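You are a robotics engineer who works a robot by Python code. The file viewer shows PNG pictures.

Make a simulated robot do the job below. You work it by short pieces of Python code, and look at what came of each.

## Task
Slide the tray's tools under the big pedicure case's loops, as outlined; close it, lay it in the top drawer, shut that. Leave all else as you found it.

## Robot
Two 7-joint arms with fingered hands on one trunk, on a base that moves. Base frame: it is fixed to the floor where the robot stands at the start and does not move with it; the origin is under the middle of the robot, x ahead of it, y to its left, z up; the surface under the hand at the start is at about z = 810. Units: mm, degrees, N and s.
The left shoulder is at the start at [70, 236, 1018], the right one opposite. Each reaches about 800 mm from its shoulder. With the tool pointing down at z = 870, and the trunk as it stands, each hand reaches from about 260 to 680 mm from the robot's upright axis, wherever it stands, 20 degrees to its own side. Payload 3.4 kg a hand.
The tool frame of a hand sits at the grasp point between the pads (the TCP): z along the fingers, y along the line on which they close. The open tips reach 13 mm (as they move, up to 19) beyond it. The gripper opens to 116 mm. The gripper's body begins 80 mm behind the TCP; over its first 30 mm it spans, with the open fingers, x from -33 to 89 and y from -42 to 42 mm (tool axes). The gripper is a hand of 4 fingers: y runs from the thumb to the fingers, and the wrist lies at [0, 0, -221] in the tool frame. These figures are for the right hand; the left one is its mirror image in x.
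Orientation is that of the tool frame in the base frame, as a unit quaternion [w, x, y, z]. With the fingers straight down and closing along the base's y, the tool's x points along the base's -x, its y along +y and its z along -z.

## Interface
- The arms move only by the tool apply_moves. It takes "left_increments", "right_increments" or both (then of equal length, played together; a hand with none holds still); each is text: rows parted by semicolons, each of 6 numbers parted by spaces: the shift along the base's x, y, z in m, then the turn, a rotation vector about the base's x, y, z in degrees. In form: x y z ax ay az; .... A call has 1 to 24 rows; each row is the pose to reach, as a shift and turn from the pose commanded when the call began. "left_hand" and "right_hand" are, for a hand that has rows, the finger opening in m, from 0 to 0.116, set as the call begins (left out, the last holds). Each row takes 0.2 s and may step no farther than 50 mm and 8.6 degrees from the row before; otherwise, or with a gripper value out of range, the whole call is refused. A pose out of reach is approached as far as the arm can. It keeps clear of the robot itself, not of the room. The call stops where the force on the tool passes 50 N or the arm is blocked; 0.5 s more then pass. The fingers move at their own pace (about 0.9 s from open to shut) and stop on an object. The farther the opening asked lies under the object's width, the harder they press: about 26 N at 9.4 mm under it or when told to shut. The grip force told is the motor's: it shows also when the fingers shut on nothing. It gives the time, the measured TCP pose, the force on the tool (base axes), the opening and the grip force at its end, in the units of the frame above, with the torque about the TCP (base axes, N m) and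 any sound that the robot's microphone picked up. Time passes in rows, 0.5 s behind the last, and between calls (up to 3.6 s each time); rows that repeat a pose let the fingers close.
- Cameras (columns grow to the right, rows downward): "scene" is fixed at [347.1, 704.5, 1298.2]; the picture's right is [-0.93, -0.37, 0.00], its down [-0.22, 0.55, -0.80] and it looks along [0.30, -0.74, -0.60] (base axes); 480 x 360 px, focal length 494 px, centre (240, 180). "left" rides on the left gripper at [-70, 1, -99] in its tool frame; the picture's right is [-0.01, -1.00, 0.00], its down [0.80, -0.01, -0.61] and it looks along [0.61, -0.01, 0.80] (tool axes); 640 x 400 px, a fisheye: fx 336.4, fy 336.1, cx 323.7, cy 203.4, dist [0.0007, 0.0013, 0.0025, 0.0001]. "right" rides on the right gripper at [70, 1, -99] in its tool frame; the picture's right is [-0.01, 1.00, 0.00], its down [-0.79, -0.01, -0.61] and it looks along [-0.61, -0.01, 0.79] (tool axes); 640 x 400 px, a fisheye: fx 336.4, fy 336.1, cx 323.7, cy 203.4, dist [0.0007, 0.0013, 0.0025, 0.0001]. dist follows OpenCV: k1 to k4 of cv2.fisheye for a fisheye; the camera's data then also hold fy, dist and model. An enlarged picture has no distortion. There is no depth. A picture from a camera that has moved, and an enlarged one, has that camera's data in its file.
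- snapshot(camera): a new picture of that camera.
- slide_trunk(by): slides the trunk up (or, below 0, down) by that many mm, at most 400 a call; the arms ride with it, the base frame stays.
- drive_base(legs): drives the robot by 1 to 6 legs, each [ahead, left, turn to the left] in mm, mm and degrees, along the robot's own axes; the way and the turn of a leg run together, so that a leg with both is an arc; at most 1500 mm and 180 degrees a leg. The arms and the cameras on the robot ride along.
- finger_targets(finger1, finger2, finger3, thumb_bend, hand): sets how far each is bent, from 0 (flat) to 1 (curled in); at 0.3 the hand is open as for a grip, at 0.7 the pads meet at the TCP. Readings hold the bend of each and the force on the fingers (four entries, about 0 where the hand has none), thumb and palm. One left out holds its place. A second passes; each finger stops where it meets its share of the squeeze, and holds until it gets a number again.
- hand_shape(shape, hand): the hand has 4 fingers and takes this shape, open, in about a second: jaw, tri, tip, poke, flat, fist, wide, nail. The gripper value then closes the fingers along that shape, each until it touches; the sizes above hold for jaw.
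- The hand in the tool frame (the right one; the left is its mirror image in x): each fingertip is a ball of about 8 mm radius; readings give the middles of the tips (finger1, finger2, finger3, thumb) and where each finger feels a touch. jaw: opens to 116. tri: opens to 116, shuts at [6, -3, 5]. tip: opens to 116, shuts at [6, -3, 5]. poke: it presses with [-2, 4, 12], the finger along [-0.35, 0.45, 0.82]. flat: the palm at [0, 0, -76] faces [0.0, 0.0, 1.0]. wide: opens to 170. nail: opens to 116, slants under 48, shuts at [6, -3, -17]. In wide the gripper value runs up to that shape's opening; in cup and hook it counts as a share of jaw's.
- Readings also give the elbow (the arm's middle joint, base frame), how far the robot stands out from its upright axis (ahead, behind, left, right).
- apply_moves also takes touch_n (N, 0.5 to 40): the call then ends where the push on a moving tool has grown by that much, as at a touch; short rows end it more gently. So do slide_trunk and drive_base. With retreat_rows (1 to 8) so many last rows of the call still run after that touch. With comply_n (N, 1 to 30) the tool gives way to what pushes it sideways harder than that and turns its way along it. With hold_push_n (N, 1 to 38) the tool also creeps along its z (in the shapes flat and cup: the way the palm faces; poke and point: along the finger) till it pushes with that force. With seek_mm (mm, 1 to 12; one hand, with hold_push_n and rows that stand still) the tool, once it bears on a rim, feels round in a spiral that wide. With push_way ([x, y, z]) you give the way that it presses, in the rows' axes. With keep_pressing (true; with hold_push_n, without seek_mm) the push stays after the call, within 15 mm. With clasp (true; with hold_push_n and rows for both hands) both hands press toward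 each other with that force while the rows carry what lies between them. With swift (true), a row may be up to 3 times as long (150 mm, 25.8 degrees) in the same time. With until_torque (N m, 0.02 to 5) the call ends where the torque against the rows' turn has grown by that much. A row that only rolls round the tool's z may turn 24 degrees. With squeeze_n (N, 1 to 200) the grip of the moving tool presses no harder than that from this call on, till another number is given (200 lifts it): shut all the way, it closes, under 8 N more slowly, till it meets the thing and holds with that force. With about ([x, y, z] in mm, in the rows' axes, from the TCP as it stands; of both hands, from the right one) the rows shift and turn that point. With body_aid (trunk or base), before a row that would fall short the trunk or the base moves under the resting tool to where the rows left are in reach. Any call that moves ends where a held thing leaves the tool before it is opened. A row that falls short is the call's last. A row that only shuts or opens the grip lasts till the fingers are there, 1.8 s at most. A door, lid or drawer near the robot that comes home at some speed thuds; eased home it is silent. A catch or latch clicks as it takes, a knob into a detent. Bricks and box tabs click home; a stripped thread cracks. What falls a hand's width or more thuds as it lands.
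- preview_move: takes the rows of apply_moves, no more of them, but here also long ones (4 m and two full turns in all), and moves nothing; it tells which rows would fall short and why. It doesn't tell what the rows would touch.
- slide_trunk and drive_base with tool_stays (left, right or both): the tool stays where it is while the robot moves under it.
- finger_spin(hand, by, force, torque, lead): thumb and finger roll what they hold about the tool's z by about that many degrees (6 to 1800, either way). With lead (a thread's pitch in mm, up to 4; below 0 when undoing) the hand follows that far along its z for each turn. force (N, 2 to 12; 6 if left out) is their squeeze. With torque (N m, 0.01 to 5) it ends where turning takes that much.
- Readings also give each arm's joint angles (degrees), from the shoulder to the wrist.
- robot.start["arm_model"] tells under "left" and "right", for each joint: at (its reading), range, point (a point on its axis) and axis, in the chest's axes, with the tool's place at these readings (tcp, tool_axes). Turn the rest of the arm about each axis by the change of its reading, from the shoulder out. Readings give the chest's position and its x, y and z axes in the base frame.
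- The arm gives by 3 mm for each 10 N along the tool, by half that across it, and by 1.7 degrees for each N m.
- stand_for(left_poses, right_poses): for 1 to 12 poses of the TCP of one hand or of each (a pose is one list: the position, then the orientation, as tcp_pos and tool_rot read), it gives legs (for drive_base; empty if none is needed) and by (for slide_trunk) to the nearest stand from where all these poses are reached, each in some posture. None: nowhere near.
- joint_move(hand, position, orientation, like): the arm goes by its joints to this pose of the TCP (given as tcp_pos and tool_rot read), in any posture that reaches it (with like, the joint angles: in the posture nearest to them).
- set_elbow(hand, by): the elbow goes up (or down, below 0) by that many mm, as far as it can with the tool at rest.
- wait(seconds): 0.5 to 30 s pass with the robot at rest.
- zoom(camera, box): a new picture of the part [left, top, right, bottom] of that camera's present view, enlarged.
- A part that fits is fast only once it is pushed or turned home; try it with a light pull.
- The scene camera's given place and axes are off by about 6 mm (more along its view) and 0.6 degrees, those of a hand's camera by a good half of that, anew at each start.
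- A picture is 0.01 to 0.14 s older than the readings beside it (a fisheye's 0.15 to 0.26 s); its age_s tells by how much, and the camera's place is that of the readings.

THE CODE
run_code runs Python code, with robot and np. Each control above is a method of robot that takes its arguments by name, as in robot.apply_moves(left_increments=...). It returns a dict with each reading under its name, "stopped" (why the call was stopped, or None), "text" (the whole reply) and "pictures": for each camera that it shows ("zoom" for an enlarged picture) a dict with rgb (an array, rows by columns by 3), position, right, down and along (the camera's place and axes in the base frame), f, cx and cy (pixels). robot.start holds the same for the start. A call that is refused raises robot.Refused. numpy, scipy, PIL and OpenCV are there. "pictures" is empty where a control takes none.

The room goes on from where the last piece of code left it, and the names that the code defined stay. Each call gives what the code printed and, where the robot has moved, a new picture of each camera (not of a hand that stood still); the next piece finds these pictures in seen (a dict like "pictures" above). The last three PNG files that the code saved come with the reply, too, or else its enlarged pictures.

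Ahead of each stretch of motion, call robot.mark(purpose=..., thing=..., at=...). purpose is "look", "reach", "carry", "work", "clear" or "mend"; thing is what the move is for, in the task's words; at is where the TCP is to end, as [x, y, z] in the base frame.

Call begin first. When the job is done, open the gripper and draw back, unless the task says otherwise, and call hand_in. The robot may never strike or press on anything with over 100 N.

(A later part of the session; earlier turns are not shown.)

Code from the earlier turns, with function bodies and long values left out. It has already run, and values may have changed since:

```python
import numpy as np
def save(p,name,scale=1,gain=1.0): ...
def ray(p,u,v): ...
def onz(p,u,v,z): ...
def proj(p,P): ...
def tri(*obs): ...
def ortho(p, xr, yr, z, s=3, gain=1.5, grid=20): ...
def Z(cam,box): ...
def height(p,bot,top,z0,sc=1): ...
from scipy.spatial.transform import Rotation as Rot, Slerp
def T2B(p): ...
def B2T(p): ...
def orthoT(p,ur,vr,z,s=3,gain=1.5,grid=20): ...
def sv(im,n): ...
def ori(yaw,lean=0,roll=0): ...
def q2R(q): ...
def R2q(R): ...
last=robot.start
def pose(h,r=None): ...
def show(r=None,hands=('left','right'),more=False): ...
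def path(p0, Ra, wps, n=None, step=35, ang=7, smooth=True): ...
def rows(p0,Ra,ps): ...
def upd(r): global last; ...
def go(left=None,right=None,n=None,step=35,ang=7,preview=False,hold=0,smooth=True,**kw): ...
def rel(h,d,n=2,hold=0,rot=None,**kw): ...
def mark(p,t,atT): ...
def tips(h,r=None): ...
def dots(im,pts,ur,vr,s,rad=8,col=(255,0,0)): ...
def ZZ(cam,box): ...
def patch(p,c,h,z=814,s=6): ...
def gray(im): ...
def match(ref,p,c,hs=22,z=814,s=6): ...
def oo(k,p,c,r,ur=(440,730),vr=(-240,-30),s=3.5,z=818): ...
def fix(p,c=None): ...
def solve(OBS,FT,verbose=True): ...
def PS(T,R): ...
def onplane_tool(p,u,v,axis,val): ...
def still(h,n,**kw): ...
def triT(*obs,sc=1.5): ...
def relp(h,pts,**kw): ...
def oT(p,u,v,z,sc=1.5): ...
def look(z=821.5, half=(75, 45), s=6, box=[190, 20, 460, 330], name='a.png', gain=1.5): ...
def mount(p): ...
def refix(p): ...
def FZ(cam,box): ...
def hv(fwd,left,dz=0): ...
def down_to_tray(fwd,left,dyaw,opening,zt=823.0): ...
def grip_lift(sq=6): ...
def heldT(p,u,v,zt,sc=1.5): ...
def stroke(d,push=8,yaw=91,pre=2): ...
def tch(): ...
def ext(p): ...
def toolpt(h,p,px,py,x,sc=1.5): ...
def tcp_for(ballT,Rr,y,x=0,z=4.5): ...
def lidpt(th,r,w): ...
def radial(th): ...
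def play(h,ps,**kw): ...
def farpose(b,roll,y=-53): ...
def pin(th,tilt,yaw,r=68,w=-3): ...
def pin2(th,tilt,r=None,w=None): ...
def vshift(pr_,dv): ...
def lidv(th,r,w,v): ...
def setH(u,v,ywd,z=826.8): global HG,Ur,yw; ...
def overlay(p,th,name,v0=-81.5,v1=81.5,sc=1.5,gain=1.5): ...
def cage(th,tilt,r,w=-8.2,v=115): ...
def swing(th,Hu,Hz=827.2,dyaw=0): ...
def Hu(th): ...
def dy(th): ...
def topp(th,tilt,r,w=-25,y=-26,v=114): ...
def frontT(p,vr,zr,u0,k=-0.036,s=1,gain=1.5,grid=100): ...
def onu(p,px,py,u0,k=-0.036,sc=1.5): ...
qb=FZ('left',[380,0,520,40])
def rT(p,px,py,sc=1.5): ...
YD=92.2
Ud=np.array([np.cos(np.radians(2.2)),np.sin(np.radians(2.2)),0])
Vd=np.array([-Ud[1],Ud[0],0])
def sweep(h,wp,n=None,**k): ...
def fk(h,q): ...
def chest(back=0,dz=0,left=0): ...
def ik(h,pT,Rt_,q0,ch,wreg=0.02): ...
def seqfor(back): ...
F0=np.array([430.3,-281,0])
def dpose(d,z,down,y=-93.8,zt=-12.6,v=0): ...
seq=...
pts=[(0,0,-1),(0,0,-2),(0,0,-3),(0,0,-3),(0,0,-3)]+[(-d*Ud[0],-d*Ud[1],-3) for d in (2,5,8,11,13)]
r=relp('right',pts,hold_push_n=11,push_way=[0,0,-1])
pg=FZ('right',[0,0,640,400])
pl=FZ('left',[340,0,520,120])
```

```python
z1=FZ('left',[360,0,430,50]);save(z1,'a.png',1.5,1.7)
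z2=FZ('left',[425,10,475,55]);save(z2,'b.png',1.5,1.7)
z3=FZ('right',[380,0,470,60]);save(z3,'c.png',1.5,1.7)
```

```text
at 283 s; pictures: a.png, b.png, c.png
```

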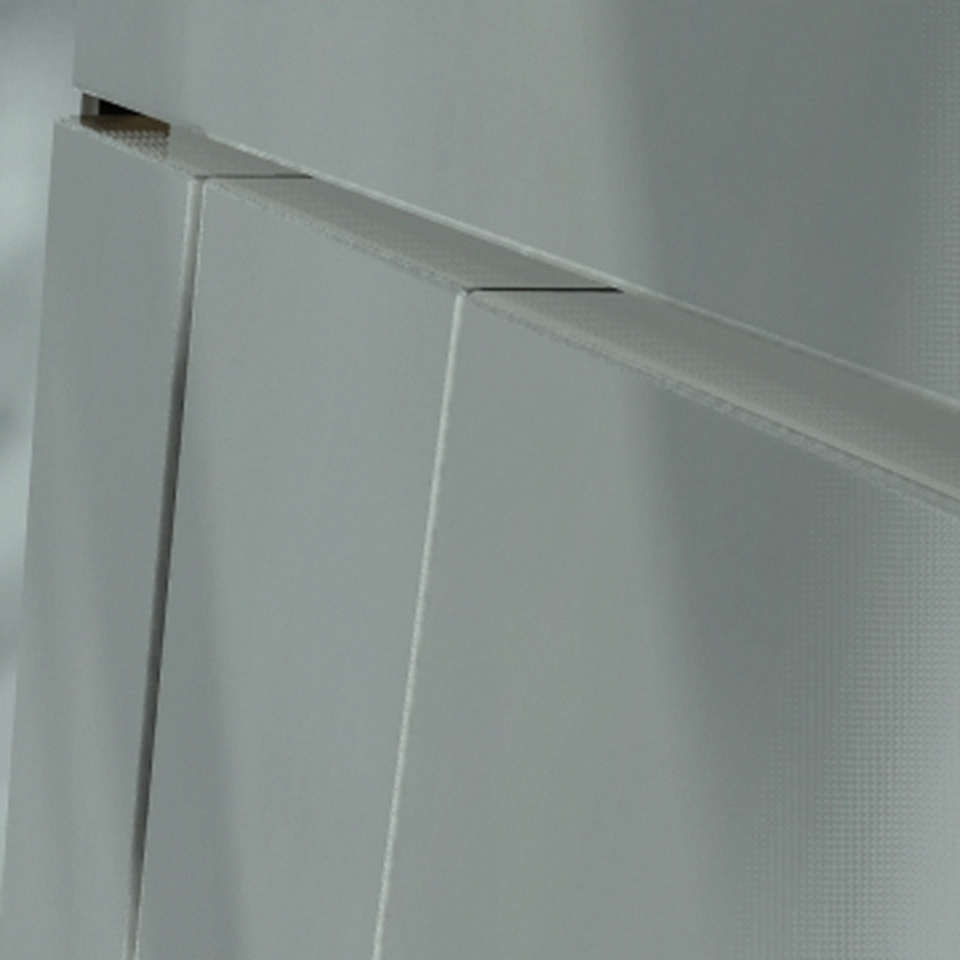

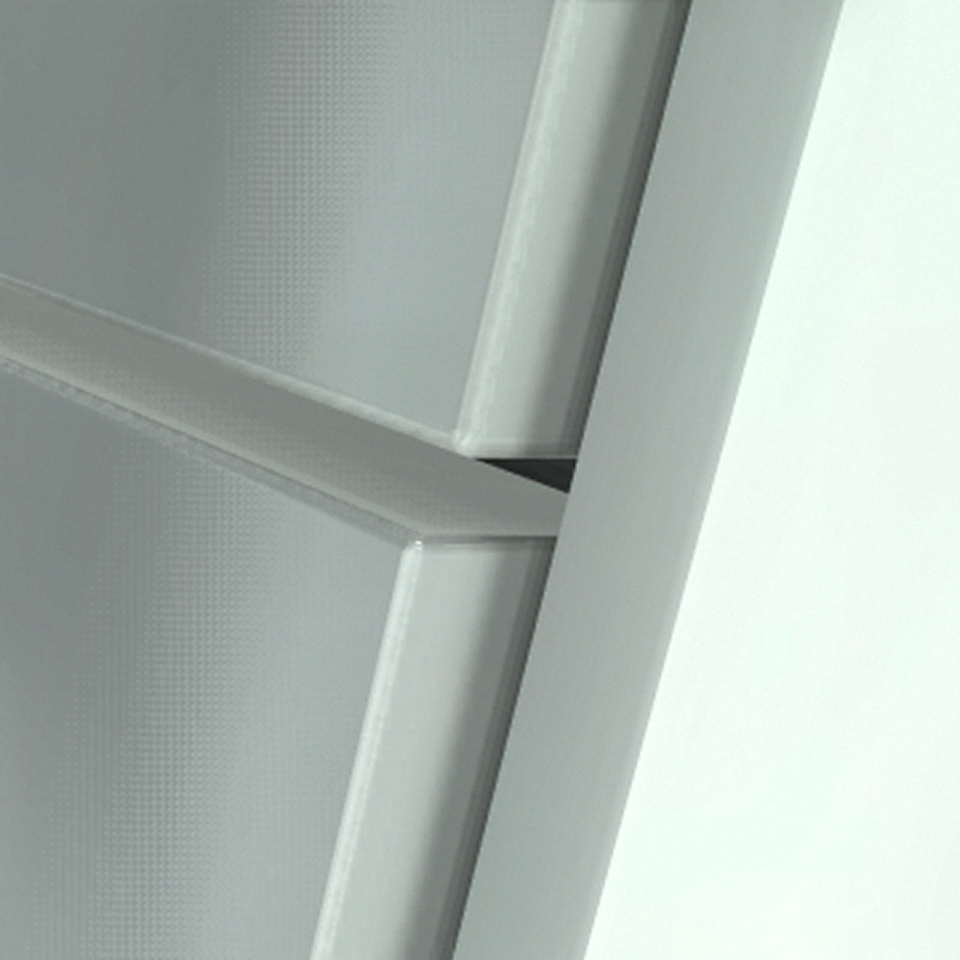

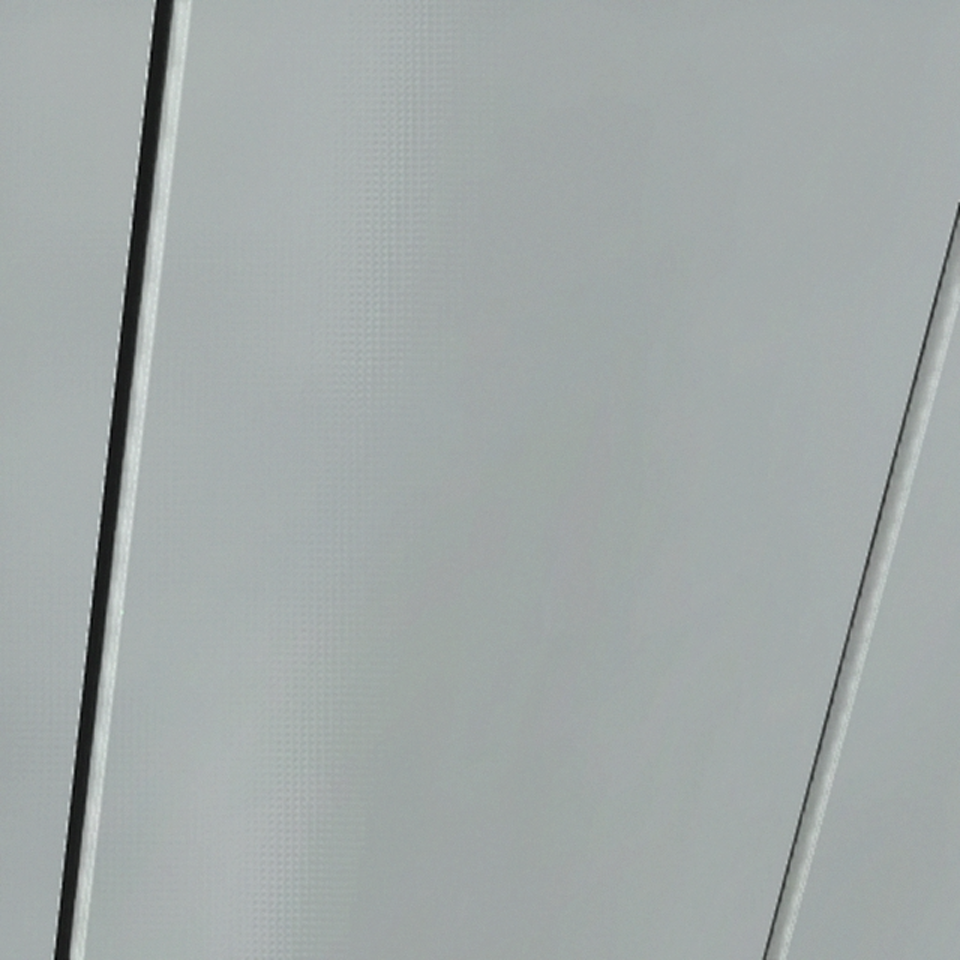

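```python
mark('mend','open the top drawer',dpose(19,773,58)[0])
seq=[dpose(4,776,52),dpose(9,776,54),dpose(14,775,56),dpose(18,773.8,57.5),dpose(20,773.2,58)]
r=play('right',seq,touch_n=12);show(hands=('right',));print(np.round(tips('right'),1))
pts=[(0,0,-2),(0,0,-4),(0,0,-6),(0,0,-7),(0,0,-8)]+[(-d*Ud[0],-d*Ud[1],-8) for d in (1,3,5,7)]
r=relp('right',pts,hold_push_n=24,push_way=[0,0,-1]);show(hands=('right',),more=True);print(np.round(tips('right'),1));print([l for l in r['text'].split('\n') if 'right_touch' in l])
z2=FZ('left',[415,10,475,65]);save(z2,'b.png',1.5,1.7)
pg=FZ('right',[0,60,200,300]);save(pg,'a.png',1.5,1.6)
```

```text
t 285.3 stopped None
right T [ 375.5 -281.8  710.7] ypr [ 92.2  -0.2 -32.1] F_T [-8.1  0.   1.8] gap 169.4 grip 0.0 ff [0.1, 0.0, 4.4, 0.0, 5.1, 0.0]
  | right joints allow a turn about the tool's z of: [140.0, -270.0]
[[ 288.3 -304.1  671.4]
 [ 288.4 -266.5  672.4]
 [ 447.7 -260.5  771. ]
 [ 449.2 -297.9  771.9]]
t 287.6 stopped None
right T [ 374.9 -281.4  705.9] ypr [ 92.   -0.3 -35. ] F_T [ 5.4 -1.1 28.4] gap 168.7 grip 0.1 ff [0.1, 0.1, 12.3, 0.0, 16.0, 0.1]
   tips [[19.0, 95.4, -13.6], [-18.5, 93.6, -13.5], [-18.7, -93.8, -12.2], [18.8, -94.4, -13.0]] j [57.4, 46.7, -76.9, 108.0, -146.1, 69.5, 66.6] elbow [  83. -538.  916.] tq [0.43, -1.57, -0.06]
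  | right joints allow a turn about the tool's z of: [130.0, -270.0]
[[ 289.6 -303.3  662.3]
 [ 289.8 -265.7  663.4]
 [ 444.1 -260.5  769.7]
 [ 445.4 -298.   770.6]]
['right_touch: [-, -, [-19.1, -90.5, -9.0], [18.8, -91.7, -9.7]]']
at 288 s; pictures: scene, right, b.png, a.png
```

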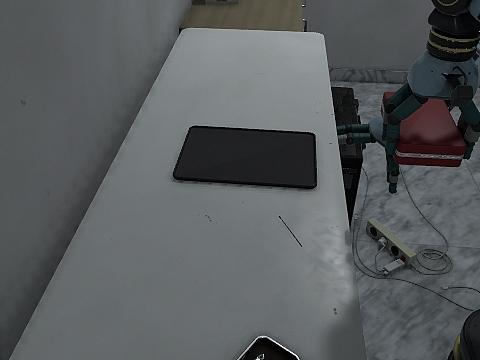

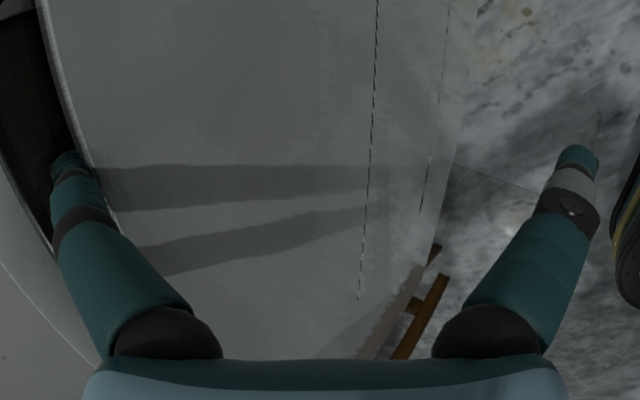

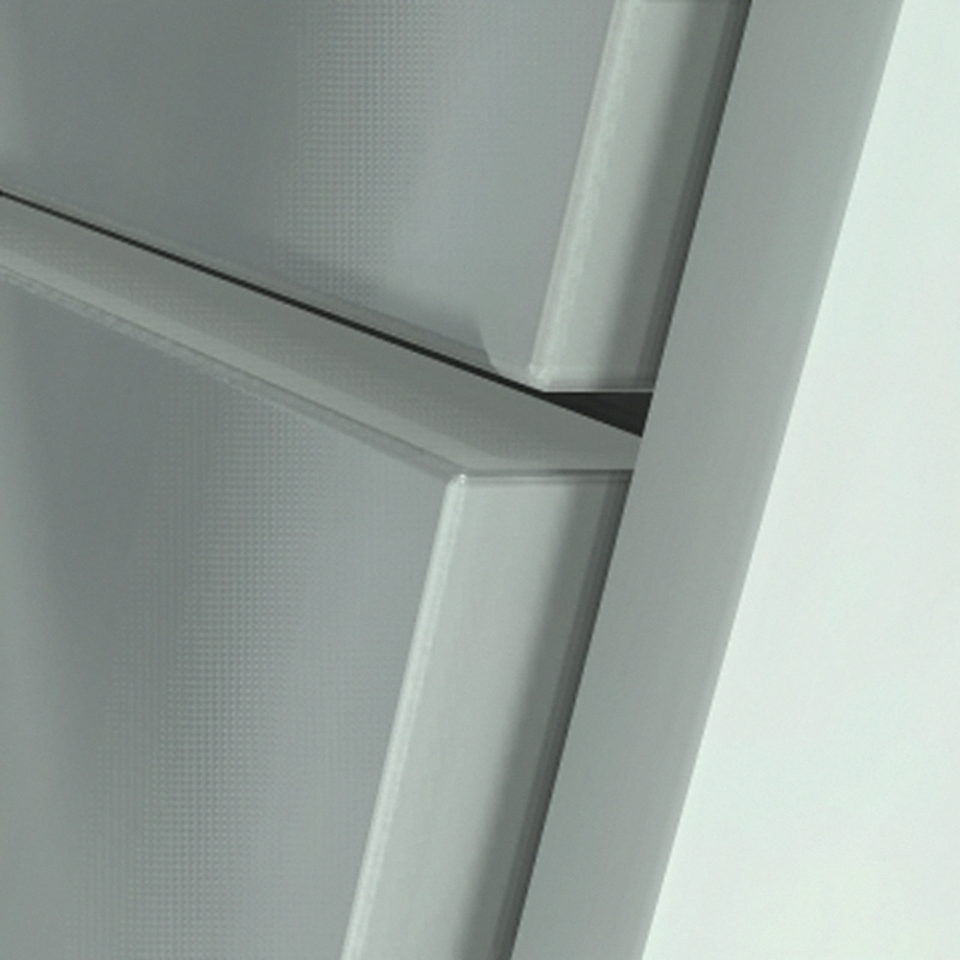

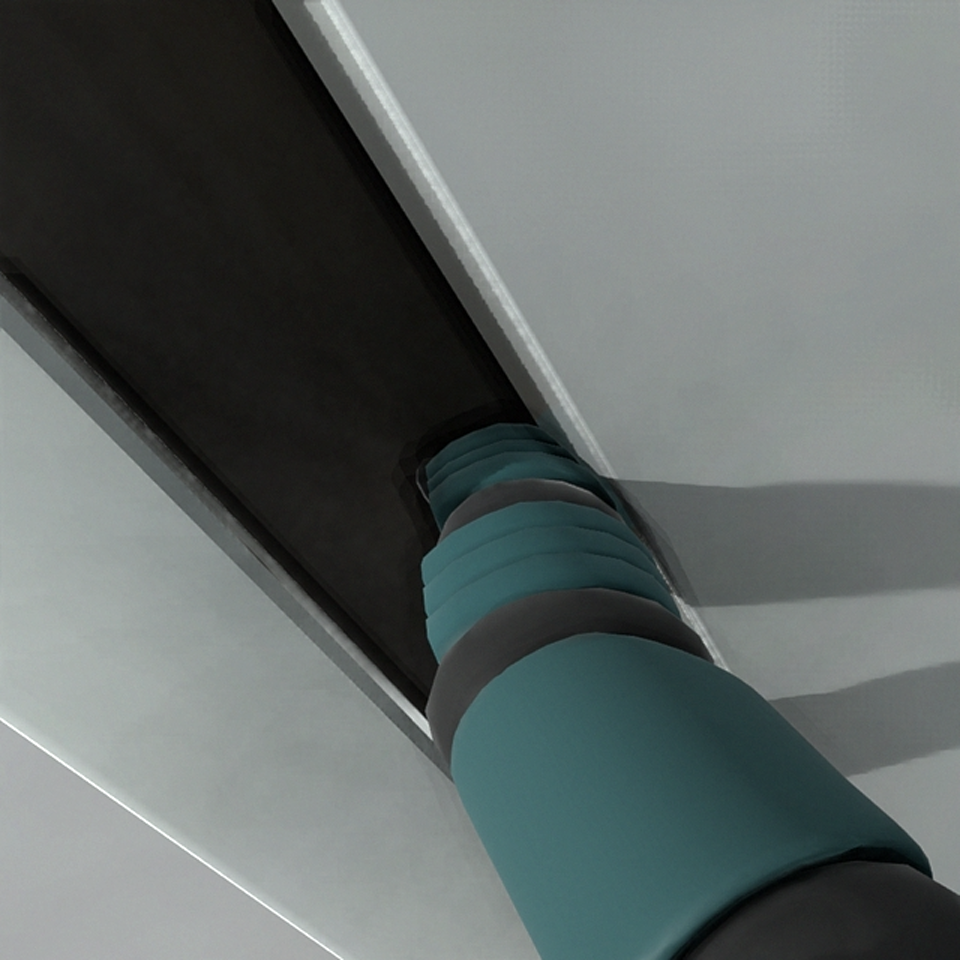

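```python
mark('work','open the top drawer',dpose(-45,770,68)[0])
tp=np.array(tips('right'));b0=(tp[2]+tp[3])/2;print(b0)
p0,R0_=pose('right');offb=R0_.inv().apply(T2B(b0)-p0)
def hook(x,dz,rot):
    Rr=Rot.from_rotvec(T2B(Vd)*np.radians(rot))*R0_;b=b0-Ud*x+[0,0,dz];return (b-B2T(Rr.apply(offb)),Rr)
print(B2T(hook(0,0,15)[1].apply([0,0,1])))
seq=[hook(x,0,rt) for x,rt in ((2,0),(6,0),(12,0.5),(20,2),(29,4.5),(38,7),(47,9.5),(55,12),(60,13.5),(62,14))]
r=play('right',seq,hold_push_n=20,push_way=[0,0,-1]);show(hands=('right',),more=True);print(np.round(tips('right'),1));print([l for l in r['text'].split('\n') if 'right_touch' in l])
pg=FZ('right',[0,0,640,400]);save(pg,'a.png',1.5,1.5)
s8=FZ('scene',[280,60,420,260]);save(s8,'b.png',1.5,1.7)
z2=FZ('left',[360,0,520,140]);save(z2,'c.png',1.5,1.7)
```

```text
[ 444.74 -279.28  770.15]
[ 0.34  0.02 -0.94]
t 290.2 stopped None
right T [ 297.9 -283.   722.9] ypr [ 91.7  -0.3 -21.9] F_T [ 2.9 -0.8 27.8] gap 169.6 grip 0.1 ff [0.0, 0.0, 12.1, 0.0, 15.9, 0.0]
   tips [[19.0, 95.4, -13.6], [-18.5, 93.6, -13.5], [-19.1, -94.9, -14.5], [17.6, -94.5, -14.1]] j [58.5, 51.3, -74.0, 118.9, -131.0, 81.7, 66.1] elbow [  71. -556.  931.] tq [0.56, -2.08, -0.02]
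  | right joints allow a turn about the tool's z of: [140.0, -250.0]
[[ 204.9 -304.7  699.9]
 [ 205.5 -267.1  700.7]
 [ 380.  -261.7  771.8]
 [ 380.9 -298.4  771.1]]
['right_touch: [-, -, [-18.6, -92.5, -9.6], [18.1, -91.9, -10.6]]']
at 290 s; pictures: scene, right, a.png, b.png, c.png
```

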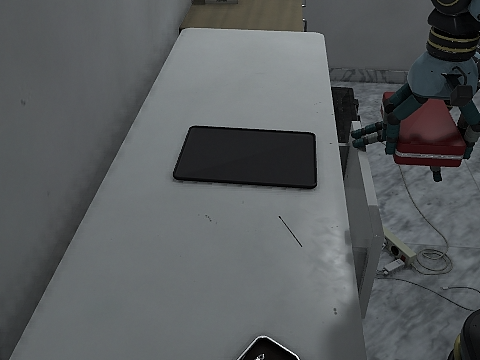

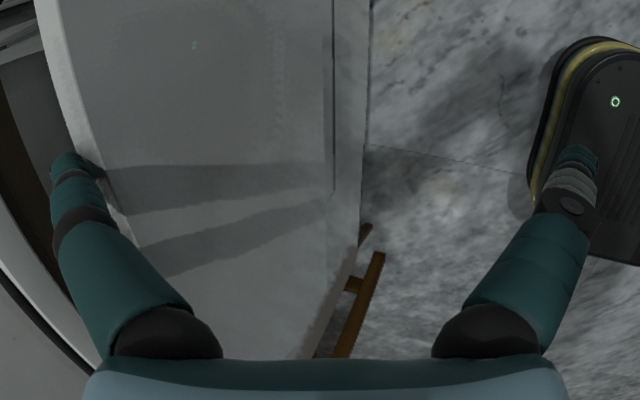

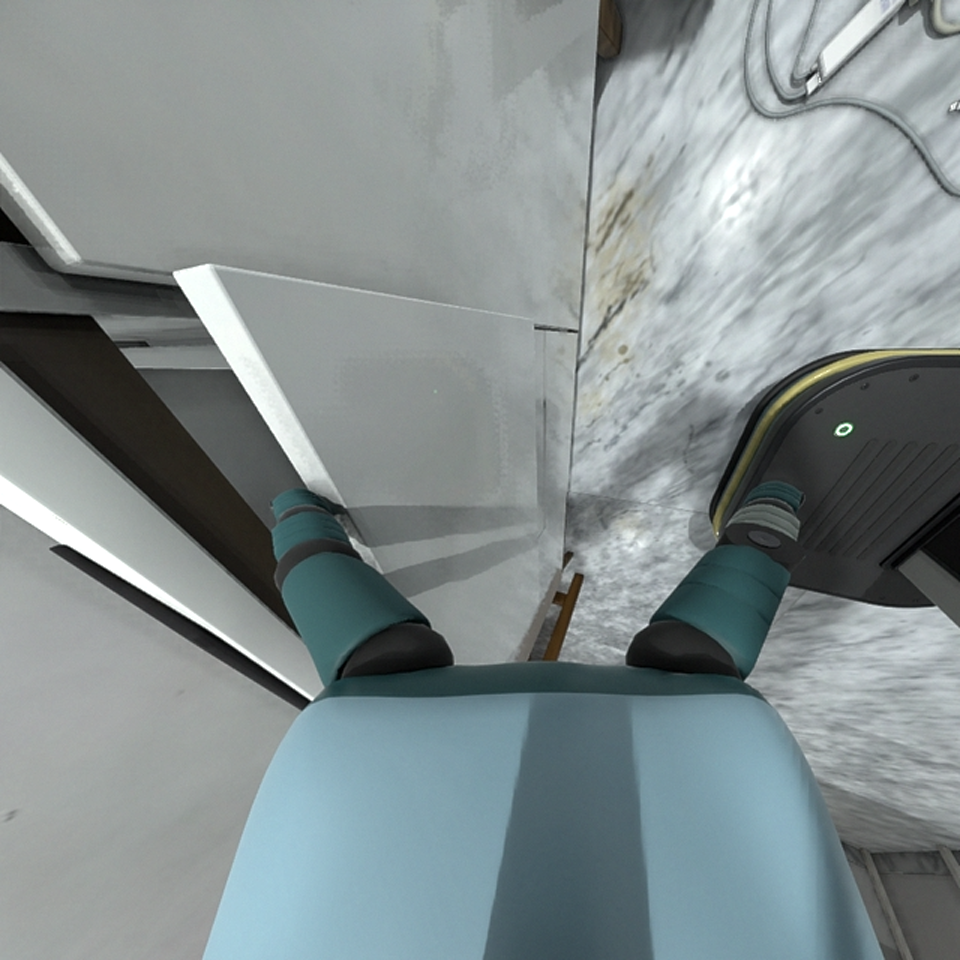

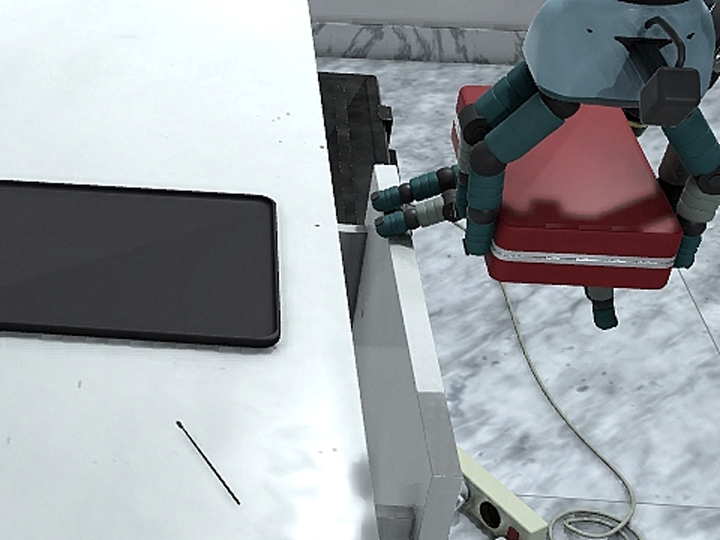

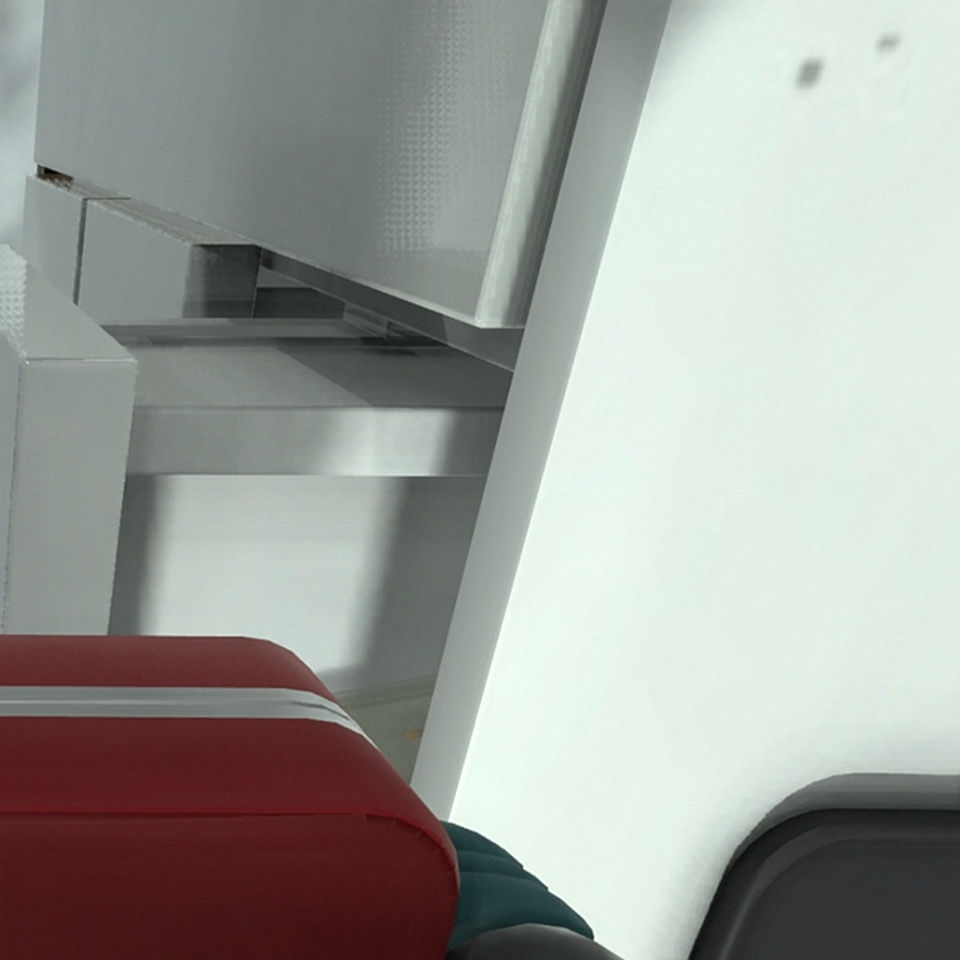

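```python
tp=np.array(tips('right'));b0=(tp[2]+tp[3])/2
p0,R0_=pose('right');offb=R0_.inv().apply(T2B(b0)-p0)
seq=[hook(x,dz,rt) for x,dz,rt in ((0,7,0),(0,11,0),(-3,11,2.5),(-8,8,6.5),(-13,4,11),(-16,1,14.5),(-16,1,14.5))]
r=play('right',seq,hold_push_n=3,push_way=[0,0,-1]);show(hands=('right',));print(np.round(tips('right'),1));print([l for l in r['text'].split('\n') if 'right_touch' in l])
s8=FZ('scene',[310,90,410,190]);save(s8,'b.png',1.5,1.7)
```

```text
t 292.2 stopped None
right T [ 302.6 -283.8  735.8] ypr [91.8  0.2 -3.7] F_T [ 1.9 -1.4  6.2] gap 169.6 grip 0.1 ff [0.1, 0.1, 3.8, 0.0, 2.3, 0.1]
  | right joints allow a turn about the tool's z of: [120.0, -230.0]
[[ 207.2 -305.9  743.2]
 [ 207.8 -268.3  743.1]
 [ 396.6 -262.3  756.9]
 [ 396.5 -298.3  756.1]]
['right_touch: [-, -, [-19.5, -76.7, -24.0], [19.3, -75.3, -23.4]]']
at 292 s; pictures: scene, right, b.png
```

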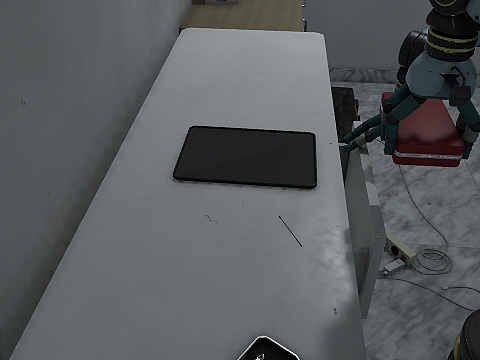

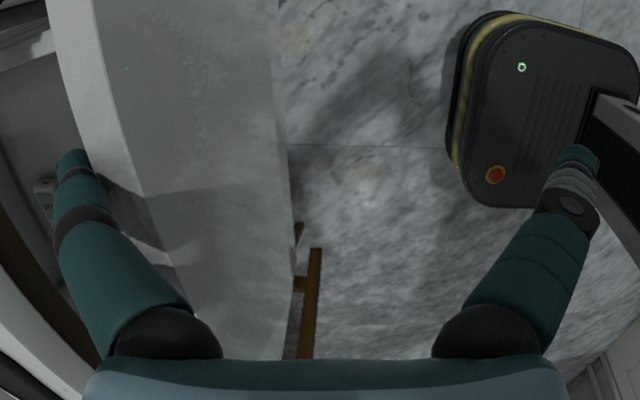

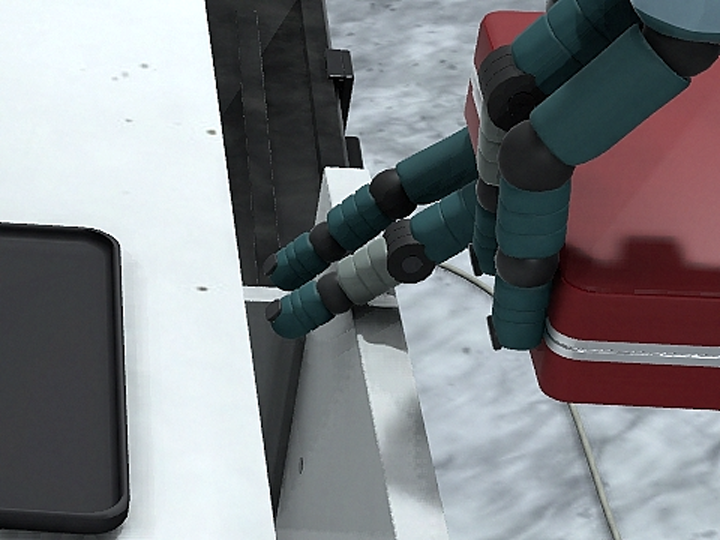

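```python
xs=[3,10,22,37,54,72,90,106,120,131,138,141]
pts=[(-x*Ud[0],-x*Ud[1],0,*(Vd*3.0*x/141)) for x in xs]
mark('work','open the top drawer',B2T(pose('right')[0])-Ud*141)
r=relp('right',pts);show(more=True);print(np.round(tips('right'),1));print([l for l in r['text'].split('\n') if 'right_touch' in l])
pg=FZ('right',[0,0,640,400]);save(pg,'a.png',1.5,1.5)
s8=FZ('scene',[300,100,480,360]);save(s8,'b.png',2,1.7)
pl=FZ('left',[0,0,640,400]);save(pl,'c.png',1.5,1.7)
```

```text
t 295.2 stopped None
left T [318.7 -38.6 921. ] ypr [91.9  0.2 -0.1] F_T [ 0.  -0.2 -1.6] gap 86.4 grip 20.0 ff [20.0, 21.0, 19.9, 0.1, 21.2, 0.0]
   tips [[-18.7, 51.7, 5.3], [19.0, 51.9, 5.0], [18.3, -50.7, 4.3], [-18.5, -50.2, 4.5]] j [111.9, 23.2, -99.1, 81.7, -70.3, 92.3, 57.3] elbow [ 124.  197. 1120.] tq [0.09, 0.03, 0.04]
right T [ 162.1 -289.2  736.5] ypr [92.   0.4 -0.3] F_T [3.2 0.7 4.4] gap 169.7 grip 0.0 ff [0.0, 0.1, 1.5, 0.0, 3.4, 0.0]
   tips [[19.0, 95.4, -13.6], [-18.5, 93.6, -13.5], [-18.4, -95.8, -15.0], [17.8, -94.5, -13.5]] j [56.6, 56.7, -70.6, 133.5, -109.7, 95.7, 72.7] elbow [  52. -575.  938.] tq [0.03, -0.2, -0.05]
  | right joints allow a turn about the tool's z of: [100.0, -240.0]
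[[  67.3 -311.4  749.8]
 [  67.8 -273.9  749.4]
 [ 257.1 -267.3  751.8]
 [ 257.1 -303.6  750.6]]
['right_touch: [-, -, [-19.5, -71.6, -29.8], [17.8, -70.6, -30.0]]']
at 295 s; pictures: scene, right, a.png, b.png, c.png
```

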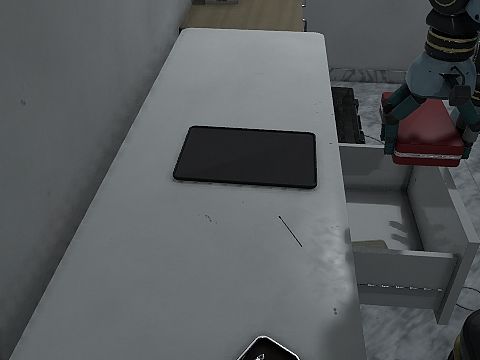

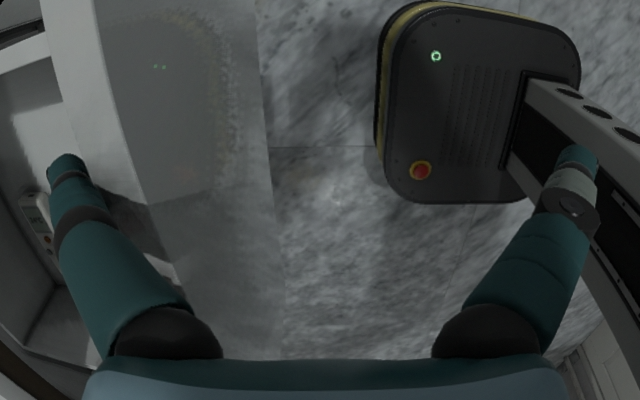

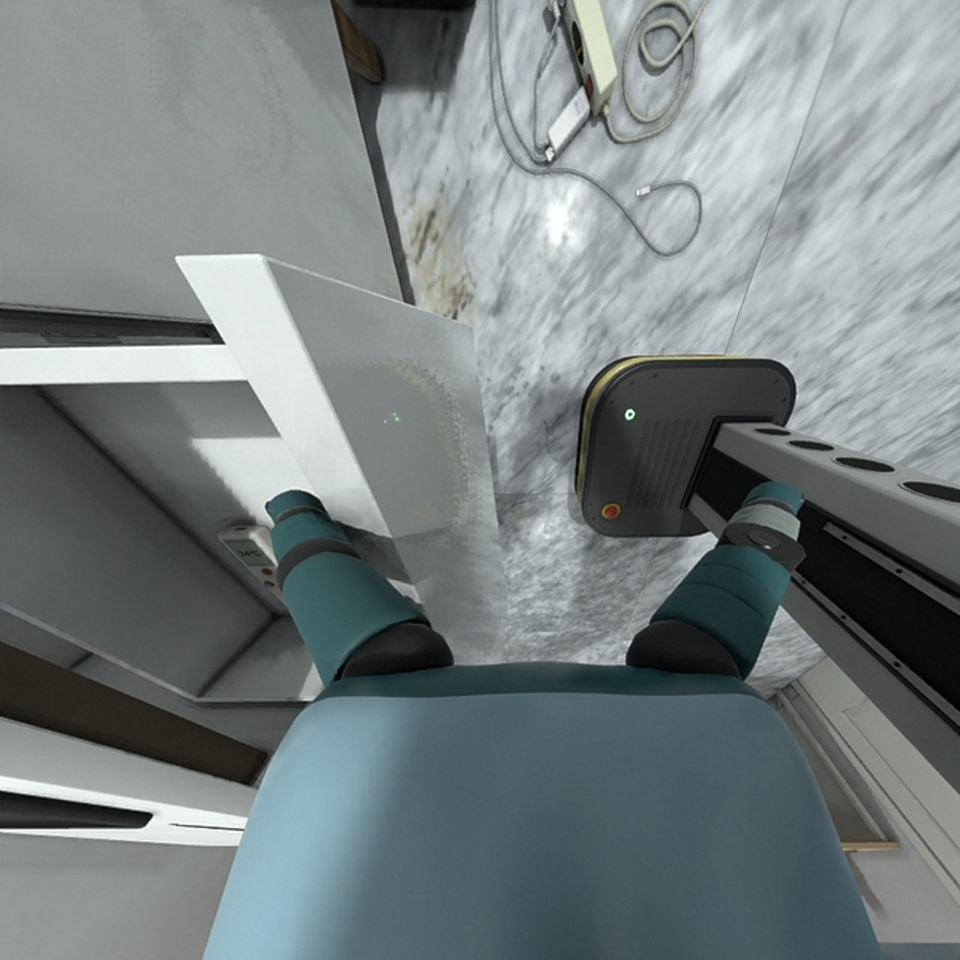

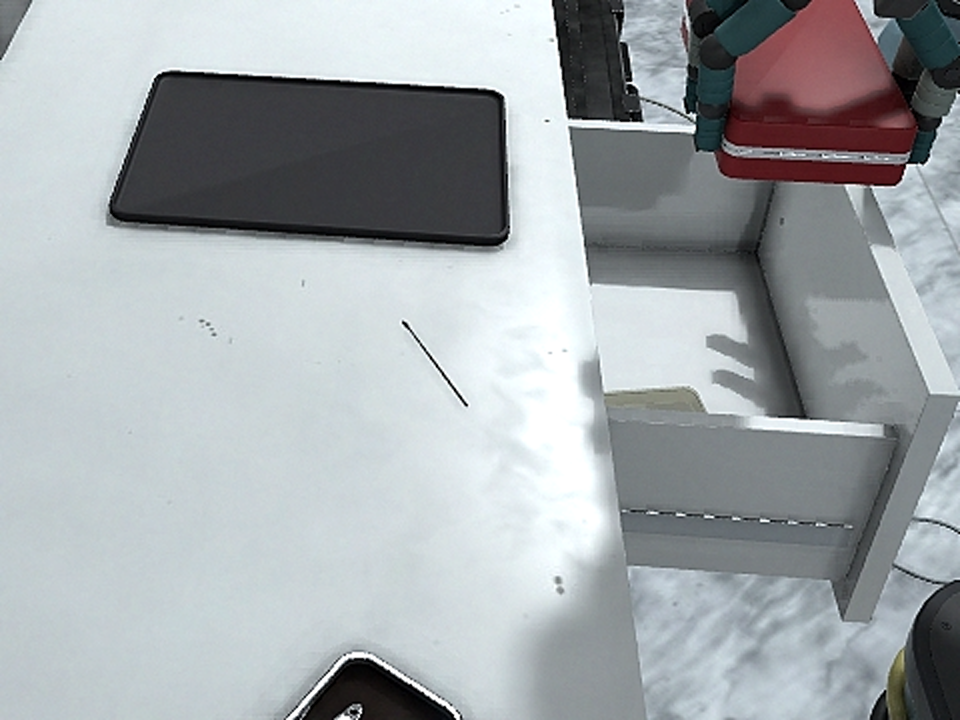

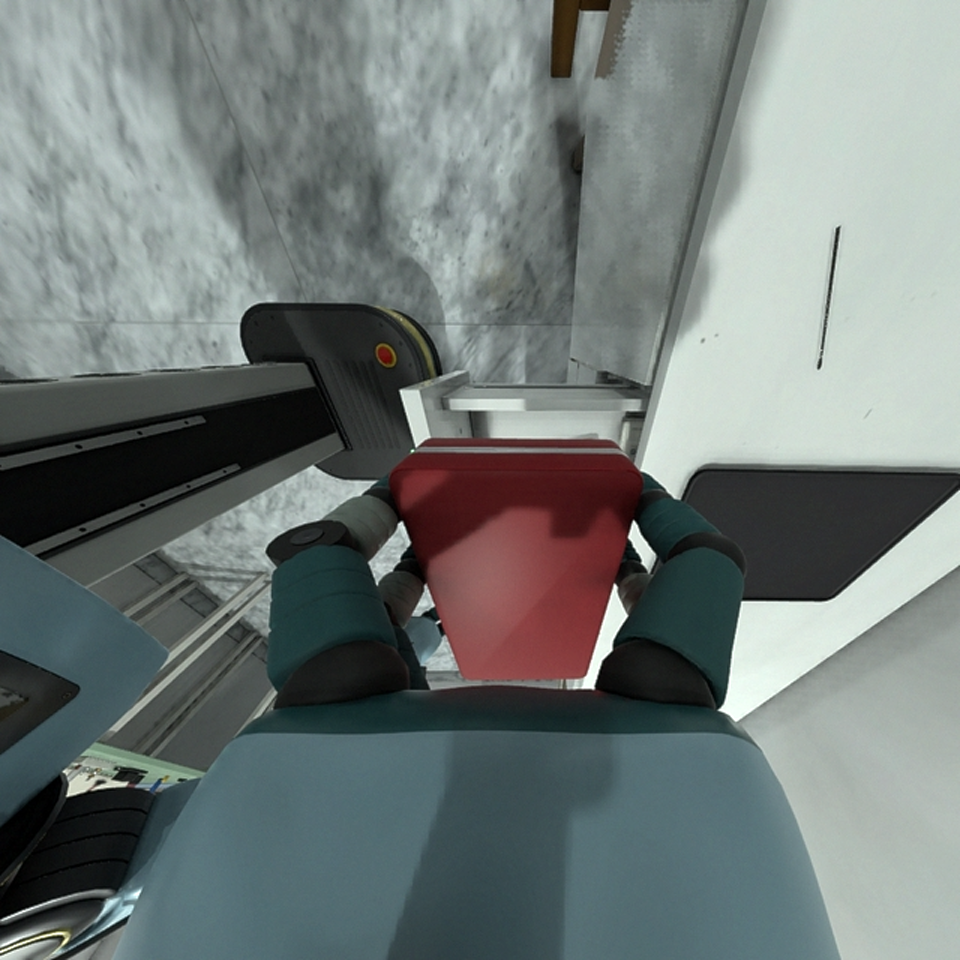

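```python
s9=FZ('scene',[335,160,455,280]);save(s9,'a.png',2,1.8)
r9=FZ('right',[0,100,130,330]);save(r9,'b.png',1.5,1.9)
l9=FZ('left',[330,10,470,130]);save(l9,'c.png',1.5,1.8)
print('right wall top',triT((pg,225,345),(s8,774*1.5/2,128*1.5/2)))
for z_ in (570,580,590,600): print(z_,'front-right floor corner',oT(s8,757,252,z_,sc=2),'green',oT(s8,695,388,z_,sc=2),oT(s8,605,393,z_,sc=2),'back-left',oT(pg,272,617,z_),'remote',oT(pg,222,530,z_),oT(pg,280,590,z_))
print('left wall top',triT((pl,447,398),(s8,897*.75,437*.75)),triT((pl,447,409),(s8,890*.75,424*.75)))
```

```text
right wall top (array([ 257.8, -348.8,  728.8]), [12.4, 12.4])
570 front-right floor corner [ 227.1 -382.7  570. ] green [ 298.6 -202.3  570. ] [ 367.4 -187.7  570. ] back-left [613.6  28.4 570. ] remote [ 566.8 -158.2  570. ] [559.4 -42.4 570. ]
580 front-right floor corner [ 231.  -369.3  580. ] green [ 301.5 -191.3  580. ] [ 369.4 -177.   580. ] back-left [596.9  14.1 580. ] remote [ 551.8 -165.6  580. ] [544.7 -54.1 580. ]
590 front-right floor corner [ 234.9 -355.8  590. ] green [ 304.4 -180.4  590. ] [ 371.3 -166.2  590. ] back-left [580.2  -0.2 590. ] remote [ 536.9 -172.9  590. ] [530.1 -65.8 590. ]
600 front-right floor corner [ 238.7 -342.4  600. ] green [ 307.3 -169.4  600. ] [ 373.3 -155.4  600. ] back-left [563.6 -14.6 600. ] remote [ 522.  -180.3  600. ] [515.4 -77.5 600. ]
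left wall top (array([227.6, -18.3, 713. ]), [1.9, 1.9]) (array([227.3, -29.4, 712.6]), [0.2, 0.2])
at 295 s; pictures: a.png, b.png, c.png
```

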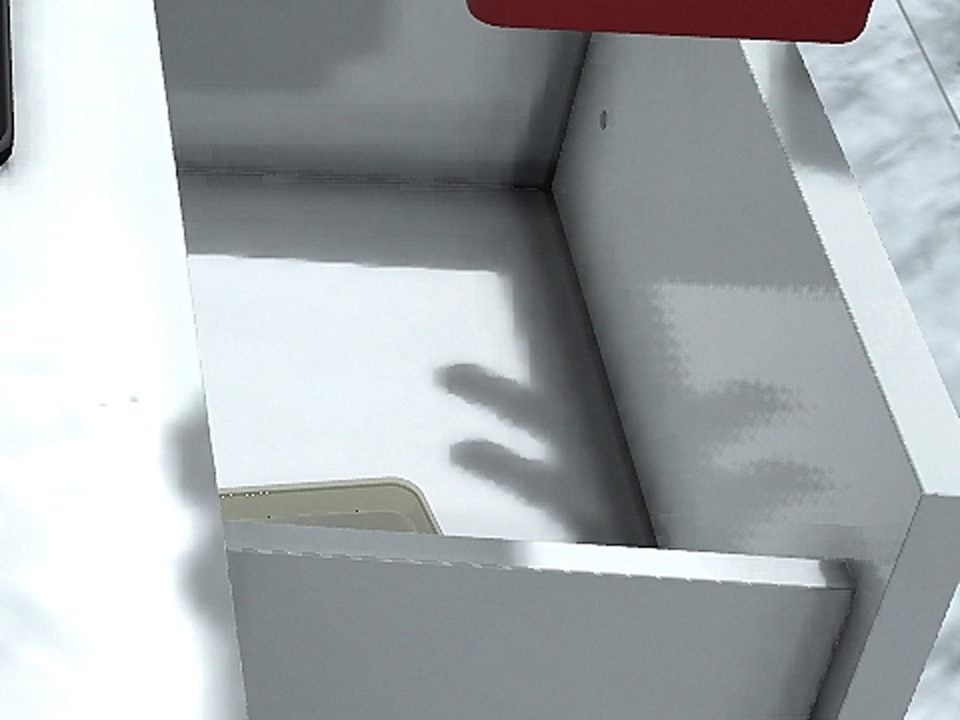

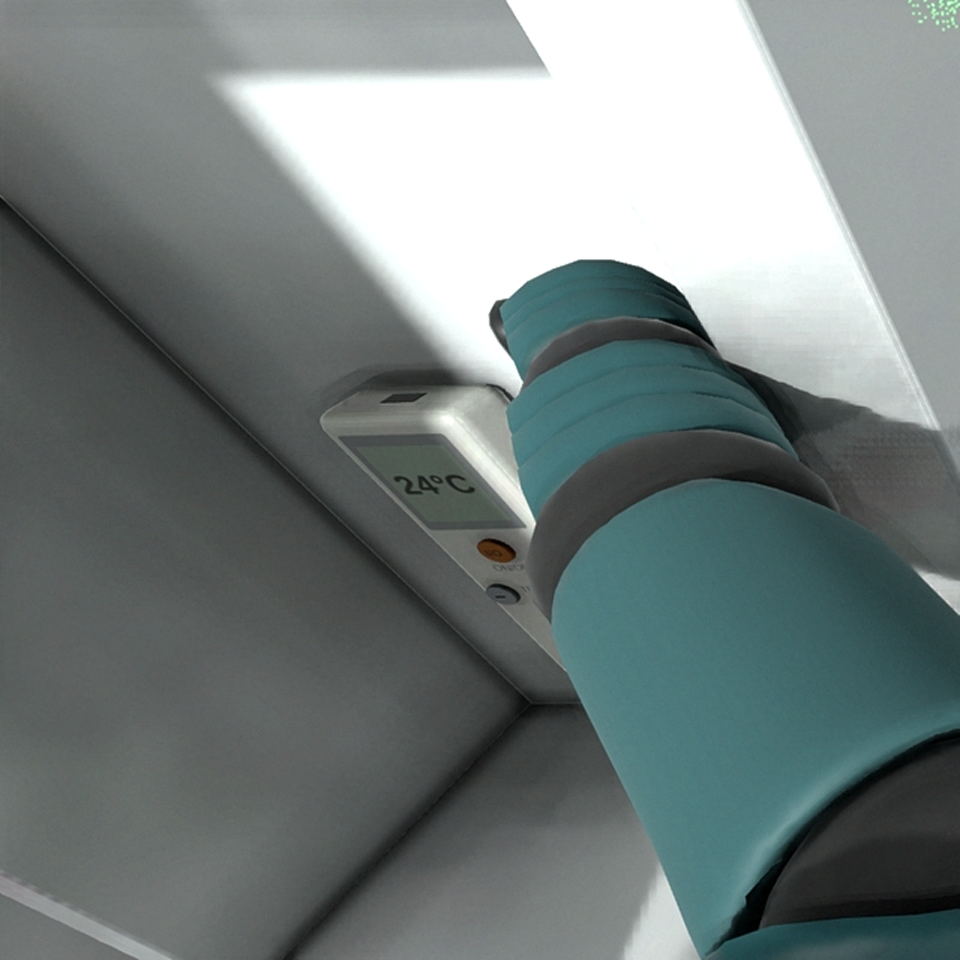

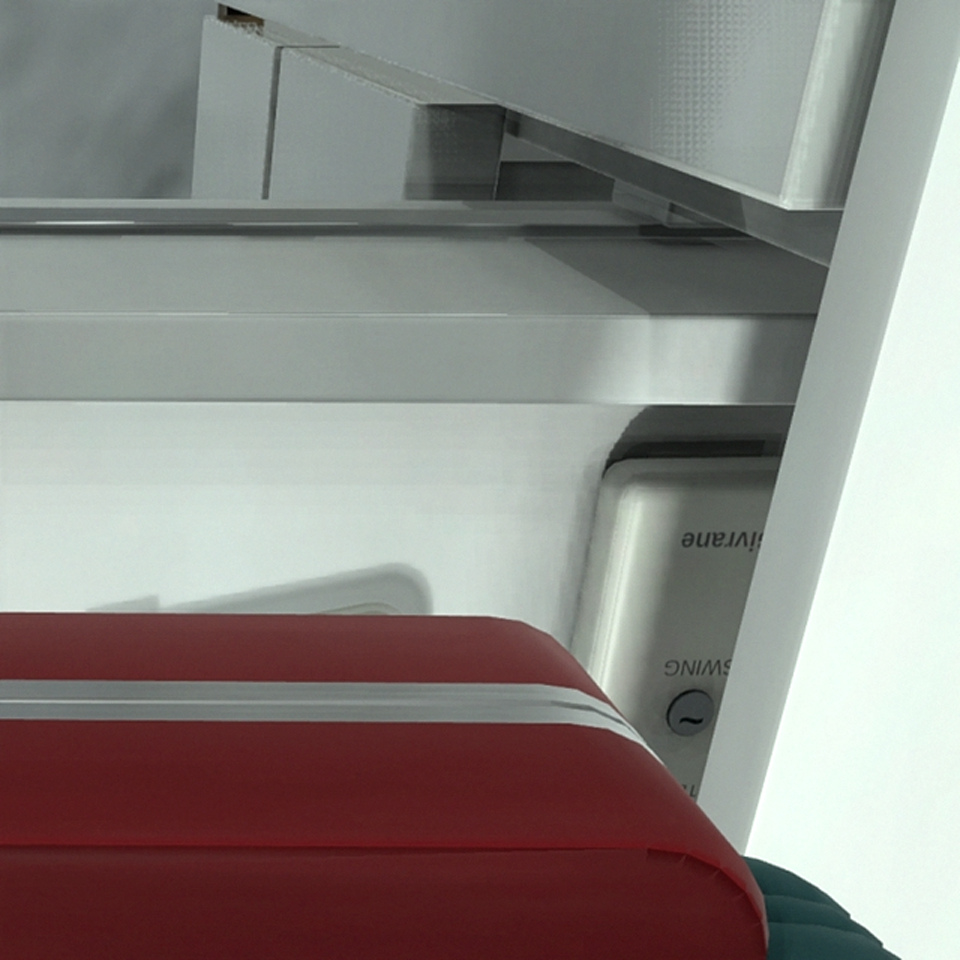

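```python
for z_ in (600,606,612): print(z_,oT(s9,395,477,z_,sc=2),oT(s9,425,490,z_,sc=2),oT(s9,220,490,z_,sc=2),'L',oT(l9,375,603,z_),oT(l9,405,612,z_))
DZ=-120
ch=chest(0,DZ);ql=np.array(last['left_joint angles']);qr=np.array(last['right_joint angles'])
for z_ in (900+DZ,700,616):
    ql,e=ik('left',np.array([332,-209.5,z_]),ori(92.2),ql,ch);pts=fk('left',ql)[2];print('L',z_,ql.round(0),round(e,1),'elbow',B2T(ch[0]+ch[1].apply(pts[3])).round(0),'wrist',B2T(ch[0]+ch[1].apply(pts[5])).round(0))
for u_,dn in ((195,70),(215,68),(320,60),(425,55)):
    qr,e=ik('right',np.array([u_,-315,725]),ori(92.2,0,90-dn),qr,ch);print('R',u_,qr.round(0),round(e,1))
for u_,dn in ((195,70),(215,68),(320,60),(425,55)):
    qr,e=ik('right',np.array([u_,-315,725]),ori(92.2,0,90-dn),qr,chest(0,0));print('R0',u_,qr.round(0),round(e,1))
```

```text
600 [ 314.1 -170.2  600. ] [ 304.6 -165.1  600. ] [ 373.5 -156.1  600. ] L [417.  -84.4 600. ] [423.8 -86.  600. ]
606 [ 315.8 -163.7  606. ] [ 306.4 -158.5  606. ] [ 374.7 -149.6  606. ] L [415.7 -82.7 606. ] [422.4 -84.2 606. ]
612 [ 317.4 -157.1  612. ] [ 308.2 -152.   612. ] [ 375.8 -143.1  612. ] L [414.3 -81.  612. ] [420.9 -82.5 612. ]
L 780 [106. -14. -99.  42. -70.  93.  56.] 0.0 elbow [131.  18. 974.] wrist [ 332. -210. 1001.]
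L 700 [  99.  -13. -103.   47.  -73.   85.   58.] 0.0 elbow [140.  27. 940.] wrist [ 332. -210.  921.]
L 616 [  90.  -14. -108.   45.  -77.   77.   58.] 0.0 elbow [140.  20. 897.] wrist [ 332. -210.  837.]
R 195 [  61.   62.  -53.  142. -108.  102.   71.] 7.6
R 215 [  60.   63.  -54.  142. -113.   99.   70.] 0.1
R 320 [  62.   56.  -58.  125. -124.   91.   60.] 0.0
R 425 [  66.   46.  -61.  103. -130.   82.   49.] 0.0
R0 195 [  48.   66.  -70.  141. -134.   84.   73.] 0.0
R0 215 [  49.   65.  -70.  138. -135.   83.   71.] 0.0
R0 320 [  53.   57.  -70.  121. -140.   76.   64.] 0.0
R0 425 [  58.   45.  -70.   98. -140.   67.   54.] 0.0
at 295 s; pictures: none, as the robot has not moved
```

```python
pR,RR_=pose('right');pR=B2T(pR)
RW=ori(92.2,0,-6);wR=tcp_for([195,-262,856],RW,-94.5,z=-13.5);print(wR)
HV=np.array([332,-209.5,900.]);RC=ori(92.2)
wpR=[(pR+[6,0,22],RR_),(pR+[0,5,55],ori(92.2,0,-2)),(wR,RW)]
wpL=[(HV,RC)]
pv=go(right=wpR,left=wpL,n=8,preview=True)
if pv['text'].startswith('every'):
    mark('carry','big pedicure case into the top drawer',[332,-209.5,616])
    r=go(right=wpR,left=wpL,n=8);show();print(np.round(tips('right'),1))
    pl=FZ('left',[0,0,640,400]);save(pl,'c.png',1.5,1.7)
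    im=orthoT(pl,(200,460),(-220,20),604,s=3.5,grid=20);sv(im,'a.png')
```

```text
[  99.68 -265.66  852.45]
8 every row is in reach
left fingertips at the last pose, as now bent (base frame): [[320.0, -117.0, 894.0], [331.0, -153.0, 894.0], [428.0, -124.0, 894.0], [417.0, -87.0, 894.0]]
right fingertips at the last pose, as now bent (base frame): [[79.0, -279.0, 874.0], [69.0, -242.0, 873.0], [250.0, -188.0, 853.0], [258.0, -224.0, 852.0]]
t 297.4 stopped None
left T [ 333.1 -211.1  897.4] ypr [91.9  0.1 -0.1] F_T [ 0.2  0.5 -2.6] gap 86.4 grip 20.2 ff [20.1, 20.9, 19.9, 0.0, 21.1, 0.0]
right T [  98.9 -269.2  847.9] ypr [91.9 -0.   6.5] F_T [-0.  -0.8 -0.1] gap 169.8 grip 0.0 ff [0.0, 0.0, 0.0, 0.0, 0.1, 0.0]
  | left joints allow a turn about the tool's z of: [230.0, -120.0]
  | right joints allow a turn about the tool's z of: [80.0, -260.0]
[[   6.4 -291.4  872.1]
 [   6.9 -253.9  871.9]
 [ 194.  -247.   851.1]
 [ 194.5 -283.7  850.2]]
at 297 s; pictures: scene, right, left, c.png, a.png
```

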